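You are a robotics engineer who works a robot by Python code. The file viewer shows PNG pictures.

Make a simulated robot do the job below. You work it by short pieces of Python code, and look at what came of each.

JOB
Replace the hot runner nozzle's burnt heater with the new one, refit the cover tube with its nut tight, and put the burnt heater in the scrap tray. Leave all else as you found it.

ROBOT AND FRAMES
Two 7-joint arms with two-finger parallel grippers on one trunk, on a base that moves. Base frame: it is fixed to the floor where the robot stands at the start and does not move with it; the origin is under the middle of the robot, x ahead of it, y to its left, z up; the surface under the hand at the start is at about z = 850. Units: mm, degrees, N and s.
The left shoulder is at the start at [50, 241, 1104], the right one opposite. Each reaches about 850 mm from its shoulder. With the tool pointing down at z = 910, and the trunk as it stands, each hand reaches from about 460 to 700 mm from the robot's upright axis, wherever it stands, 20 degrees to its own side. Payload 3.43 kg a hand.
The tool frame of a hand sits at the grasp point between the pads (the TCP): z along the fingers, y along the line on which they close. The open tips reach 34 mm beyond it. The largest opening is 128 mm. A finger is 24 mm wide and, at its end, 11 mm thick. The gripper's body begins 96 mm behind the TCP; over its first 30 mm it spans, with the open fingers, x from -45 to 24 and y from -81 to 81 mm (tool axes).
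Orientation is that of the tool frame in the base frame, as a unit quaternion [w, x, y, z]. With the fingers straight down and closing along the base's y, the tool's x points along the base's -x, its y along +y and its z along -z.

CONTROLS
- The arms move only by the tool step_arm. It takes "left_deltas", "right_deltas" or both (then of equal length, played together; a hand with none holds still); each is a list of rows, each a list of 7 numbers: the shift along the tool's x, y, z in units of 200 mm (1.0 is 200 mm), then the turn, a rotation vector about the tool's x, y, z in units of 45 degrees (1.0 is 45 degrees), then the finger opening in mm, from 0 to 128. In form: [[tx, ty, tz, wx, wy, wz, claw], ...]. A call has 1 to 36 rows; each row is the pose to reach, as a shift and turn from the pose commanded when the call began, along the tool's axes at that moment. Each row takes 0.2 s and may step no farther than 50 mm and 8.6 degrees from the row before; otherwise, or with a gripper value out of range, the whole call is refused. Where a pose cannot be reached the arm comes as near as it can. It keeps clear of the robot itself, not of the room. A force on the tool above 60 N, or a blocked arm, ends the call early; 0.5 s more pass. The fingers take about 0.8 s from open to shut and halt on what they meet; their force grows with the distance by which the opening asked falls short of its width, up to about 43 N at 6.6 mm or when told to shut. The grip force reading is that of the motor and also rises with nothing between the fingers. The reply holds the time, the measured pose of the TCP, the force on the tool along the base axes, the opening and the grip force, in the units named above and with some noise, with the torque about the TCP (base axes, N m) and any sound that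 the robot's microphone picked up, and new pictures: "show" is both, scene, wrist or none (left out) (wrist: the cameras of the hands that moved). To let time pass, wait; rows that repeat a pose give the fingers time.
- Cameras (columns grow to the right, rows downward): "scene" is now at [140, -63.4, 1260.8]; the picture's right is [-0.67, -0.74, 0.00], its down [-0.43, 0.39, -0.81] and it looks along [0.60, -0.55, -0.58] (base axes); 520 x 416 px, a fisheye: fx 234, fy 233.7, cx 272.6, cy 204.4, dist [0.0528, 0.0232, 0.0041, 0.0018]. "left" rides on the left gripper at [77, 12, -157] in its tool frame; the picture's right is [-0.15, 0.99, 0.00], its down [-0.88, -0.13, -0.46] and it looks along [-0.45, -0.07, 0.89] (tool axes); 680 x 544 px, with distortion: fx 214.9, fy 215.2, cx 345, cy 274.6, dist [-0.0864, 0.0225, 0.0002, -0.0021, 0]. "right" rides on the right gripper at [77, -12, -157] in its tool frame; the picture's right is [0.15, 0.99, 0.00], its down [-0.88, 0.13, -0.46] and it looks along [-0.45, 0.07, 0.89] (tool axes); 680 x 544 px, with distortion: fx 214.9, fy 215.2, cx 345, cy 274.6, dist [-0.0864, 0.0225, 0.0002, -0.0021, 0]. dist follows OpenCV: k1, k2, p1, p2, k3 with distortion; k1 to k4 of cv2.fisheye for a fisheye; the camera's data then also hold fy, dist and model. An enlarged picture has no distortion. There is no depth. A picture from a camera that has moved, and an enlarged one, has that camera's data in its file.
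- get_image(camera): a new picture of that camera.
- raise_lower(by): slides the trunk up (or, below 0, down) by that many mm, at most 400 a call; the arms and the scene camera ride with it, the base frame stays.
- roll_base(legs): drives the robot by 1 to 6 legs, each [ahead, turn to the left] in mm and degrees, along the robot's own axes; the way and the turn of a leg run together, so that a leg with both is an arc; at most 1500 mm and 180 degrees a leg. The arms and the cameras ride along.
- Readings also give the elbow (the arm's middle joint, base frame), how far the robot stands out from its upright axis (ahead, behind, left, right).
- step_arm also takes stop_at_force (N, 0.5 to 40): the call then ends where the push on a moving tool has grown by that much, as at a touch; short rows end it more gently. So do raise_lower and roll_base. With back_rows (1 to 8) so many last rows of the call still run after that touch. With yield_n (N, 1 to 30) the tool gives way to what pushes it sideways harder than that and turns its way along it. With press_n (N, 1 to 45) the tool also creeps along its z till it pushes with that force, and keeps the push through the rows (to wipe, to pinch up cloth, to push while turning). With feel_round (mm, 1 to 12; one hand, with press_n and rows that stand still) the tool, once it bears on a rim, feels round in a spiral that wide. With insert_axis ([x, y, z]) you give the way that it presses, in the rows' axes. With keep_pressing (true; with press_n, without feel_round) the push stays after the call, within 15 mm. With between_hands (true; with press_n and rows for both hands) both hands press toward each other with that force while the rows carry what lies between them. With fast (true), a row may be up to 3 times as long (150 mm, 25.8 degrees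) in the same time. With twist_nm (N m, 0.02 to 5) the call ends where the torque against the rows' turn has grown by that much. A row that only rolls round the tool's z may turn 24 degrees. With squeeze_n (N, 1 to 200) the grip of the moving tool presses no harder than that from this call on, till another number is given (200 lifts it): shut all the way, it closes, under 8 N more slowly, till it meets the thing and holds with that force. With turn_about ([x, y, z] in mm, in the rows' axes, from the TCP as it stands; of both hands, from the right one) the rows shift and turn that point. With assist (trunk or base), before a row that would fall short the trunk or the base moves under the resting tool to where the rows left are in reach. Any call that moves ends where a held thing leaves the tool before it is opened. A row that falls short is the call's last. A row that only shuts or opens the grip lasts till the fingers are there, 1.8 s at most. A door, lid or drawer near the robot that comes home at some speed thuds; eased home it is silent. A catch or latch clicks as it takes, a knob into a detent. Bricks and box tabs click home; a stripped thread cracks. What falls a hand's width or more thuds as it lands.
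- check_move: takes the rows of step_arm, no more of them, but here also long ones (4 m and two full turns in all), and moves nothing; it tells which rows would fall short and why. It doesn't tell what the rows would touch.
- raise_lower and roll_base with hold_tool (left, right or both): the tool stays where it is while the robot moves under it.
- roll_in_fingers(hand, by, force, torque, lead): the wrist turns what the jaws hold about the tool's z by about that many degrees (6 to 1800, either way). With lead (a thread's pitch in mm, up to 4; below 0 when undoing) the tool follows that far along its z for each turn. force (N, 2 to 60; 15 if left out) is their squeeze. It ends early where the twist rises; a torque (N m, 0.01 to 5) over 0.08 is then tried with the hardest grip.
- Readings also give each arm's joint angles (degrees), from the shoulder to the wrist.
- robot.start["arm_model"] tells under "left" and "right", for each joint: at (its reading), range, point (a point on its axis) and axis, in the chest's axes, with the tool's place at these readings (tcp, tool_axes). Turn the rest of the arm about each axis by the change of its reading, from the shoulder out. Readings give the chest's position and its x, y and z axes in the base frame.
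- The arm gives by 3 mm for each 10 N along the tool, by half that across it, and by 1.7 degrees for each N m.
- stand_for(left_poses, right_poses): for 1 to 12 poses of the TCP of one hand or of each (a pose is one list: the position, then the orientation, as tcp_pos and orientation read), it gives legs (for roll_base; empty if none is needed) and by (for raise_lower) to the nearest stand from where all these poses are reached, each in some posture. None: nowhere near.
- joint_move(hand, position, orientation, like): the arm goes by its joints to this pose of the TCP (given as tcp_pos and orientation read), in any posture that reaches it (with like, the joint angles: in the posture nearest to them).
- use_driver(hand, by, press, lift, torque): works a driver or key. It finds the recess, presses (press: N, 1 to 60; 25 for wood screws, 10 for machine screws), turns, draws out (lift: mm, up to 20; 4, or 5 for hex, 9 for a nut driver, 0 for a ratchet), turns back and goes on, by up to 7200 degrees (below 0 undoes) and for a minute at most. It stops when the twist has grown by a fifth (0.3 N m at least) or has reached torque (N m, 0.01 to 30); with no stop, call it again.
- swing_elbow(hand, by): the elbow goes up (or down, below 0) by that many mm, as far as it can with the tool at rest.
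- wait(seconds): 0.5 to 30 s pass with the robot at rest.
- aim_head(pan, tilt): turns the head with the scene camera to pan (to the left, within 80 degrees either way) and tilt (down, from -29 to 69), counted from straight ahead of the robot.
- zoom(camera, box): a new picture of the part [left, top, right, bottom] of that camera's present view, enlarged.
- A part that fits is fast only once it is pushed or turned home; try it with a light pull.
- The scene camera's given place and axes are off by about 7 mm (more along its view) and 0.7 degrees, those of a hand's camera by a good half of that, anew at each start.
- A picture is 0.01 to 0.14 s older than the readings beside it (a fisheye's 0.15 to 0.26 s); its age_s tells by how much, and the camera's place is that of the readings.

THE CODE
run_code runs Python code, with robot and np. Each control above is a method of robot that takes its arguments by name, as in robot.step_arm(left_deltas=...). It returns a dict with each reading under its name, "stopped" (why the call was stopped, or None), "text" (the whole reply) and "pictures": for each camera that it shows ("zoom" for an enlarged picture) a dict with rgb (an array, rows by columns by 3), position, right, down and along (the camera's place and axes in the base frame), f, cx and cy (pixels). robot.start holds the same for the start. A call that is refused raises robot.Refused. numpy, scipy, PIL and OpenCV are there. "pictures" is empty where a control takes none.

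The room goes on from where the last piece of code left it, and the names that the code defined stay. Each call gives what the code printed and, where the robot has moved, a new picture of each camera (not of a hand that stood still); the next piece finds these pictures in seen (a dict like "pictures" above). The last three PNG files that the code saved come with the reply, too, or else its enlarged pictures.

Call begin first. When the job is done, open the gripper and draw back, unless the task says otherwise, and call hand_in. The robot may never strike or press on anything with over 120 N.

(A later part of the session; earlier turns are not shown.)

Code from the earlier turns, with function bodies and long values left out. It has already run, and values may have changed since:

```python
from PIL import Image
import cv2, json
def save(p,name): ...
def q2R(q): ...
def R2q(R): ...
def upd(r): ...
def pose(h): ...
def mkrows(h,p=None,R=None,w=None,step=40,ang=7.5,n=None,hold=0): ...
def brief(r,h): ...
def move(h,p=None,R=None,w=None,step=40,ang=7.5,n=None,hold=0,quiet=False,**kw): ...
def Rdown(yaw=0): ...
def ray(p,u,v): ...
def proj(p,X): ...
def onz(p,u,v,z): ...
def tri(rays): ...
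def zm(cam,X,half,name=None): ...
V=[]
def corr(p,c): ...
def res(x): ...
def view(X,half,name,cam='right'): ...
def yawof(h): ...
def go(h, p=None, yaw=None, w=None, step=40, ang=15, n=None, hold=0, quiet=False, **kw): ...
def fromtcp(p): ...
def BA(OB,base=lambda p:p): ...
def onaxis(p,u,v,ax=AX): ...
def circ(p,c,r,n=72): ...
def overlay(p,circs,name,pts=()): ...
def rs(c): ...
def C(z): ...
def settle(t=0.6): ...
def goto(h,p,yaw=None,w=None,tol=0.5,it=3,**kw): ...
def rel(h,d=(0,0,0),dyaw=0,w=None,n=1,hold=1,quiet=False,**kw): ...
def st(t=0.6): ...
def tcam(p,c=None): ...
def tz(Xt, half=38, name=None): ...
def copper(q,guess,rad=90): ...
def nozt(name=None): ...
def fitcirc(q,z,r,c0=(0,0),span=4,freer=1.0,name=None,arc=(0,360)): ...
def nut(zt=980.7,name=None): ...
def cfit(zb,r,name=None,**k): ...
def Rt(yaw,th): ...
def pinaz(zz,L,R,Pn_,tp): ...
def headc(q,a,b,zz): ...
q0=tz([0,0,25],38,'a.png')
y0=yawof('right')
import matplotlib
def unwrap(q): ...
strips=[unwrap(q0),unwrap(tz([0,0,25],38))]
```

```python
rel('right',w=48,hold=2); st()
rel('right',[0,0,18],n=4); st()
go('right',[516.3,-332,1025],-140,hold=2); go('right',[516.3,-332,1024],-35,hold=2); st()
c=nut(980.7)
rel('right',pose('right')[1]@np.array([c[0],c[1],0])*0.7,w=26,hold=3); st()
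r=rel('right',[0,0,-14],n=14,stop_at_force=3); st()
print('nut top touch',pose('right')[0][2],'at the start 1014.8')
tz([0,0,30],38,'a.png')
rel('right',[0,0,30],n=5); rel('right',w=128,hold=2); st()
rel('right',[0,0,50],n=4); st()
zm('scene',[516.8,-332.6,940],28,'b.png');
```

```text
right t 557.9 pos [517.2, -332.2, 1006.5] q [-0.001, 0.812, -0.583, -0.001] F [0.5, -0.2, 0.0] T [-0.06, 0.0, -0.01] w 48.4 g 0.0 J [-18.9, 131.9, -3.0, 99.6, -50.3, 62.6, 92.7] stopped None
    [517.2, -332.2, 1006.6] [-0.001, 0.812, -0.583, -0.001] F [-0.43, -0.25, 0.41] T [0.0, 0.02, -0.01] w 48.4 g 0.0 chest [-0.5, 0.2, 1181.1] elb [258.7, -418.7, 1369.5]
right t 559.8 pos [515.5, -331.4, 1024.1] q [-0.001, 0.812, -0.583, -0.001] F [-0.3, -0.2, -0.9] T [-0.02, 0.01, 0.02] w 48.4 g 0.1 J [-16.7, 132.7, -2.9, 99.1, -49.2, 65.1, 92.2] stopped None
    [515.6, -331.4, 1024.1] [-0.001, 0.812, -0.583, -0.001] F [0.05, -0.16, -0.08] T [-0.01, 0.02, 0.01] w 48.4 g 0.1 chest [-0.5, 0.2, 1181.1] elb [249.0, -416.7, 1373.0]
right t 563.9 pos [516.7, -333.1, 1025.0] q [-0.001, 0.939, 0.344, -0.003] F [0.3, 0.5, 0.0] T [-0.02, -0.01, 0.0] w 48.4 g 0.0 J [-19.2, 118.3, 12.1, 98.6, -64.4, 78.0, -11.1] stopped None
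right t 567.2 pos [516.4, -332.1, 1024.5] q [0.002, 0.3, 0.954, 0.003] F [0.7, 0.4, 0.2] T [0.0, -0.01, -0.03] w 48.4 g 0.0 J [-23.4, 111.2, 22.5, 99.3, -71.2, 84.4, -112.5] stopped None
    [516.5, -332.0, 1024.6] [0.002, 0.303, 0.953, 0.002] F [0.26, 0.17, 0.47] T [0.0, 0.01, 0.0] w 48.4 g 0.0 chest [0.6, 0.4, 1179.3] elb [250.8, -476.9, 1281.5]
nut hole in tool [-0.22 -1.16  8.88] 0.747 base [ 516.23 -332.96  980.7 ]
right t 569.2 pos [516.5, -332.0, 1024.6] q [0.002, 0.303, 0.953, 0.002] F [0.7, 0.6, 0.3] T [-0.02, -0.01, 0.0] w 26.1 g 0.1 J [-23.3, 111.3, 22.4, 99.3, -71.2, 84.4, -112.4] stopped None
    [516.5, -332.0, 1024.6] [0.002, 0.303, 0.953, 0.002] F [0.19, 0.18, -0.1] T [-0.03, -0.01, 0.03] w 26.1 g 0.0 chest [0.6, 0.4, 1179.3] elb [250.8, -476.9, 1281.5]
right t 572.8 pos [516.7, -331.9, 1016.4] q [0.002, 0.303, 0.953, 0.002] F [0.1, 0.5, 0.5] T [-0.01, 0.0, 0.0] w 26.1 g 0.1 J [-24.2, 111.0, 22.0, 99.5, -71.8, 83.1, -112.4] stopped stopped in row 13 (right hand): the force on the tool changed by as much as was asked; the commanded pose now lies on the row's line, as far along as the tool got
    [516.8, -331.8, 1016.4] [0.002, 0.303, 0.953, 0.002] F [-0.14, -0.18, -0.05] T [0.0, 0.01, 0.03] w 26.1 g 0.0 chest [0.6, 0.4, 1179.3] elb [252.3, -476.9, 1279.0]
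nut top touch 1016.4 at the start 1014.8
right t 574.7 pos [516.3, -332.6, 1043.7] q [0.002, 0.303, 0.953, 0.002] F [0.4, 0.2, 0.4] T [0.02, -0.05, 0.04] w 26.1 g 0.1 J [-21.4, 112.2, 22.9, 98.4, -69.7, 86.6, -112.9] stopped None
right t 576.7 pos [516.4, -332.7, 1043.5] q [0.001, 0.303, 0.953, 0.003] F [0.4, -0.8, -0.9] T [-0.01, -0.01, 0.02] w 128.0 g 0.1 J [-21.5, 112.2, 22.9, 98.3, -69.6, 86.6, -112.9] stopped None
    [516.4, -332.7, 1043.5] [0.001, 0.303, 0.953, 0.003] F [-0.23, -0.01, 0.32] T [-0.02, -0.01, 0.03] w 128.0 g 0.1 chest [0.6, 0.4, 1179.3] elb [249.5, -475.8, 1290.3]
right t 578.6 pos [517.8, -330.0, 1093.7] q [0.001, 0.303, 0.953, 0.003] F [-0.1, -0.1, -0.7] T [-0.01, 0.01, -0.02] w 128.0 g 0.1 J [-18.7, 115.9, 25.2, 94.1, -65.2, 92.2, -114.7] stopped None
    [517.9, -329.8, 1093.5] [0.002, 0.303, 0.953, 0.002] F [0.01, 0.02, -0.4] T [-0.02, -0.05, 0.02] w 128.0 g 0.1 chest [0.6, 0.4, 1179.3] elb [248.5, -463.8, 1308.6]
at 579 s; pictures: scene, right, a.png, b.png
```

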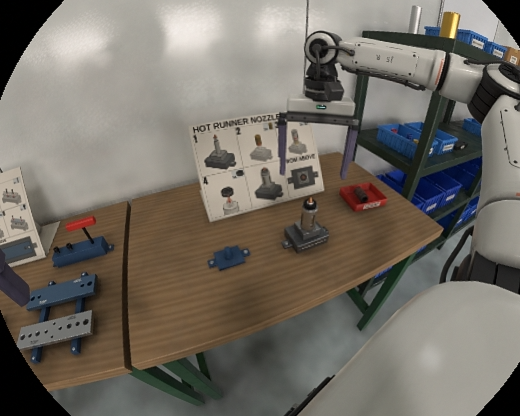

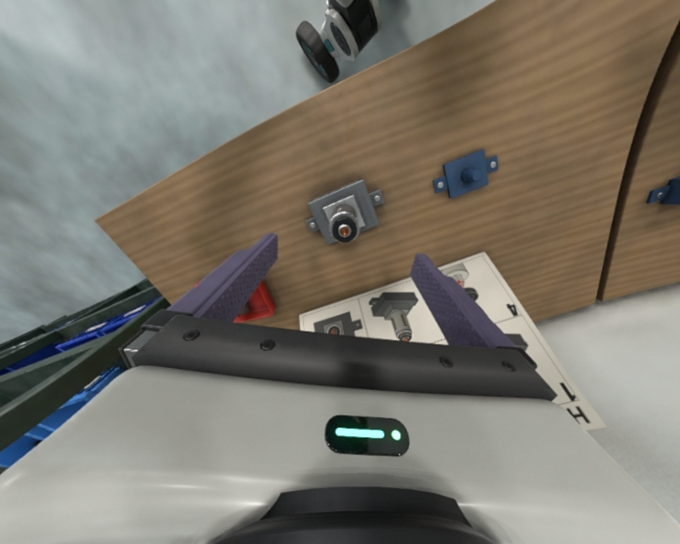

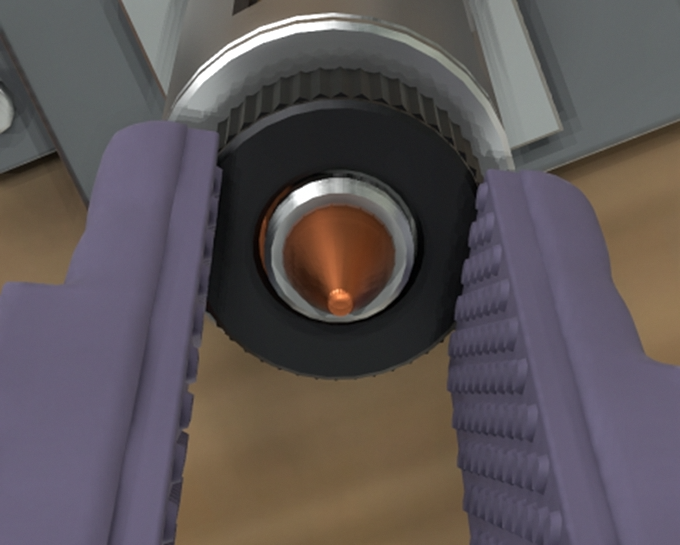

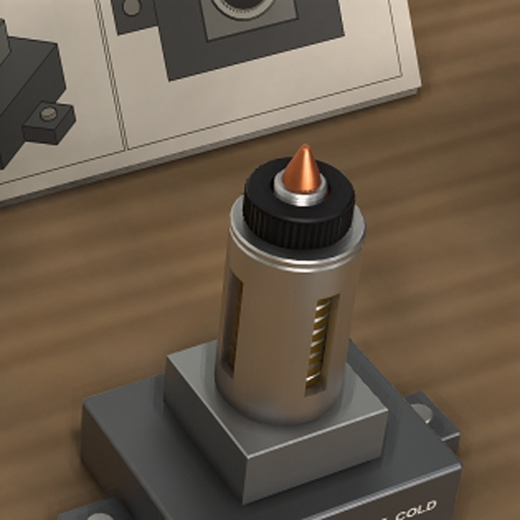

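```python
def relh(q,tz_):
    a,_=fitcirc(q,tz_-980.7,16.0,c0=(0,0),span=4,freer=0.6,arc=(100,260))
    b,_=fitcirc(q,tz_-984.5,6.05,c0=a[:2],span=2,freer=0.3)
    return a,b,round((b[0]-a[0])/(77/(157+tz_-982)),2)
print('start',relh(tcam(V[11]),V[11]['tp'][2]))
print('start',relh(tcam(V[10]),V[10]['tp'][2]))
go('right',[515.3,-332.5,1036],-35,w=60,step=12,hold=2); st()
zn=view([516.8,-332.6,985],45,None)
print('now',relh(tcam(zn),zn['tp'][2]))
A=V[11]['rgb']; B=zn['rgb']
def crop(p):
    a,b,_=relh(tcam(p),p['tp'][2]); u,v=proj(tcam(p),[b[0],b[1],p['tp'][2]-984.5])[0]
    M=np.array([[2,0,340-2*u],[0,2,420-2*v]]); return cv2.warpAffine(p['rgb'],M,(680,680),flags=cv2.INTER_CUBIC)
Ca,Cb=crop(V[11]),crop(zn)
im=np.hstack([Ca[:,:340],Cb[:,340:]]); im=(255*(im/255.)**0.6).astype(np.uint8)
Image.fromarray(im).save('a.png')
```

```text
start (array([ 0.03,  1.2 , 15.77]), array([0.3 , 1.31, 5.98]), np.float64(0.75))
start (array([-2.53, -1.35, 16.58]), array([-3.06, -1.22,  6.01]), np.float64(-1.56))
right t 580.6 pos [512.6, -335.0, 1037.0] q [0.002, 0.301, 0.954, -0.002] F [0.1, -0.2, 0.2] T [-0.01, 0.01, -0.01] w 60.0 g 0.1 J [-20.8, 111.8, 21.4, 99.2, -70.4, 86.1, -112.8] stopped None
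    [512.6, -335.0, 1037.2] [0.001, 0.301, 0.954, -0.002] F [0.03, -0.28, 0.17] T [-0.01, 0.02, 0.0] w 60.0 g 0.0 chest [0.6, 0.4, 1179.3] elb [247.5, -476.9, 1285.2]
15 [ 512.6 -335.  1037.2] [  78.42  -11.1  -156.31]
now (array([-0.56,  4.13, 16.55]), array([-1.11,  4.2 ,  6.03]), np.float64(-1.53))
at 582 s; pictures: scene, right, a.png
```

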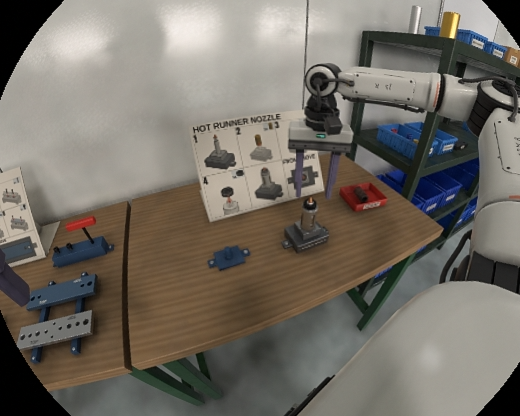

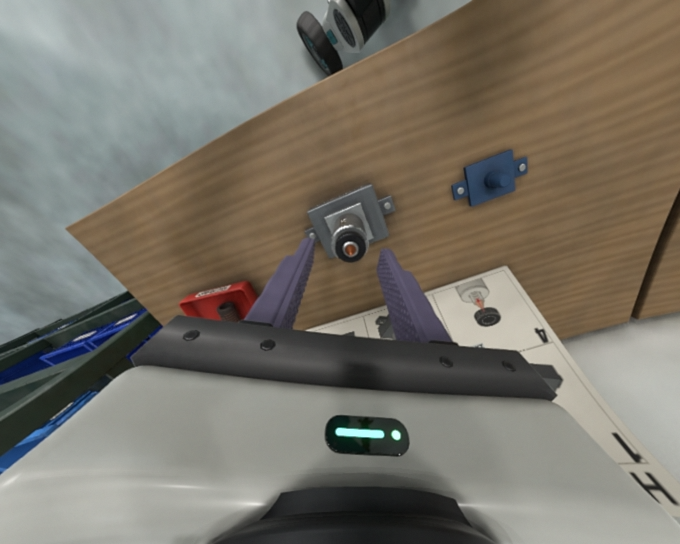

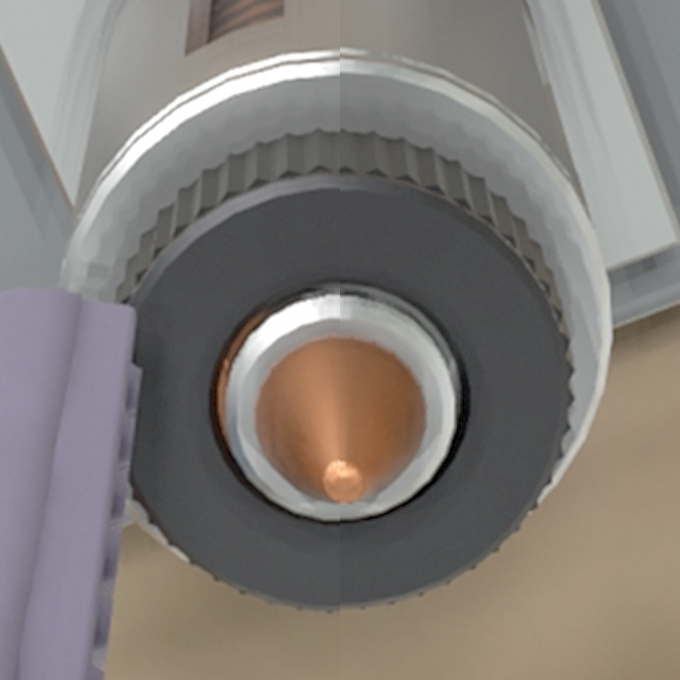

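```python
rel('right',[0,0,60],w=128,n=4); st()
go('right',[420,-280,1130],-35,step=20,hold=2); st(2)
z=zm('right',[520,-380,880],190,'c.png')
go('right',[400,-380,1090],-35,step=20,hold=2); st(1)
zm('scene',[572,-627,870],35,'a.png'); zm('scene',[516.8,-332.6,930],32,'b.png');
```

```text
right t 583.1 pos [514.6, -334.3, 1096.8] q [0.001, 0.298, 0.955, -0.001] F [-0.5, 0.3, -0.2] T [0.03, 0.0, 0.02] w 127.9 g 0.1 J [-17.3, 115.8, 24.1, 94.5, -65.3, 92.7, -115.3] stopped None
    [514.7, -334.4, 1096.5] [0.001, 0.298, 0.955, -0.001] F [-0.03, 0.21, 0.03] T [0.05, 0.01, -0.01] w 127.9 g 0.0 chest [0.6, 0.4, 1179.3] elb [245.9, -468.3, 1309.7]
right t 585.5 pos [417.5, -280.8, 1131.2] q [0.0, 0.302, 0.953, 0.0] F [0.1, 0.0, 0.3] T [0.02, -0.03, -0.01] w 127.9 g 0.0 J [-1.8, 111.4, 25.9, 114.5, -60.1, 101.1, -96.3] stopped None
    [417.6, -280.9, 1131.3] [0.0, 0.302, 0.953, 0.001] F [-0.04, 0.06, 0.01] T [0.01, -0.03, -0.04] w 127.9 g 0.1 chest [0.6, 0.4, 1179.0] elb [212.7, -489.1, 1299.1]
right t 589.2 pos [401.7, -379.9, 1089.1] q [0.0, 0.302, 0.953, 0.001] F [-0.8, 0.3, 1.4] T [0.0, 0.02, 0.01] w 127.9 g 0.0 J [44.1, 109.6, -26.3, 115.0, -68.7, 101.0, -113.5] stopped None
    [401.6, -379.7, 1089.1] [0.0, 0.302, 0.953, 0.001] F [-0.08, -0.34, -0.15] T [0.01, -0.02, -0.01] w 127.9 g 0.1 chest [0.6, 0.4, 1179.6] elb [142.4, -517.5, 1260.4]
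at 590 s; pictures: scene, right, c.png, a.png, b.png
```

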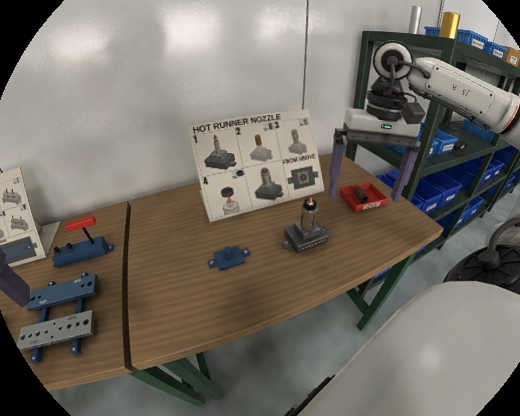

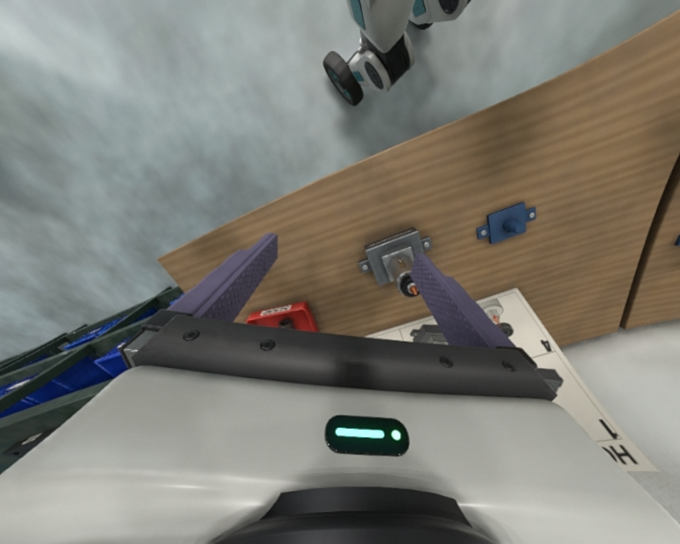

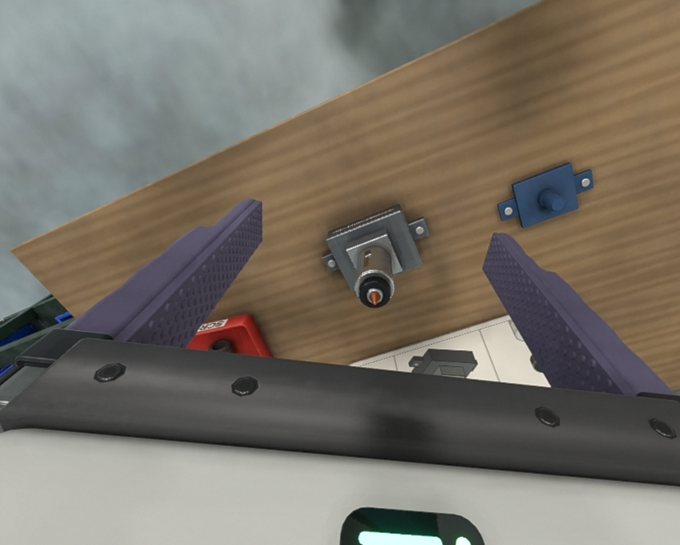

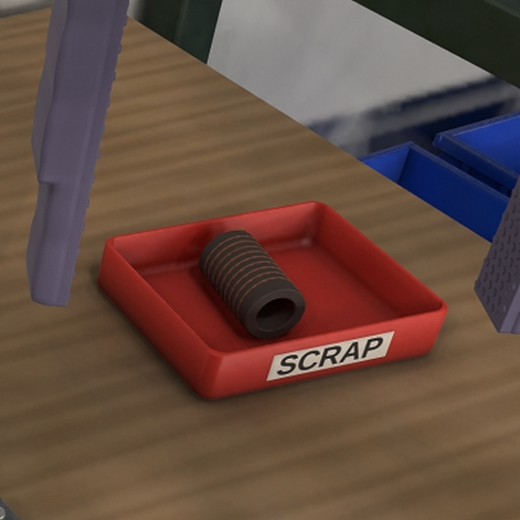

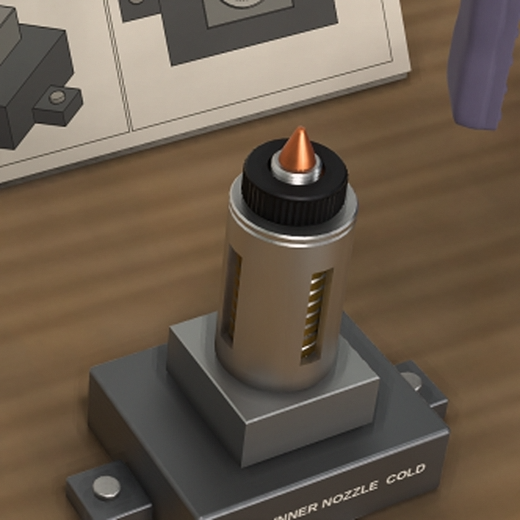

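Request:
hand_in()

```text
Handed in.
```

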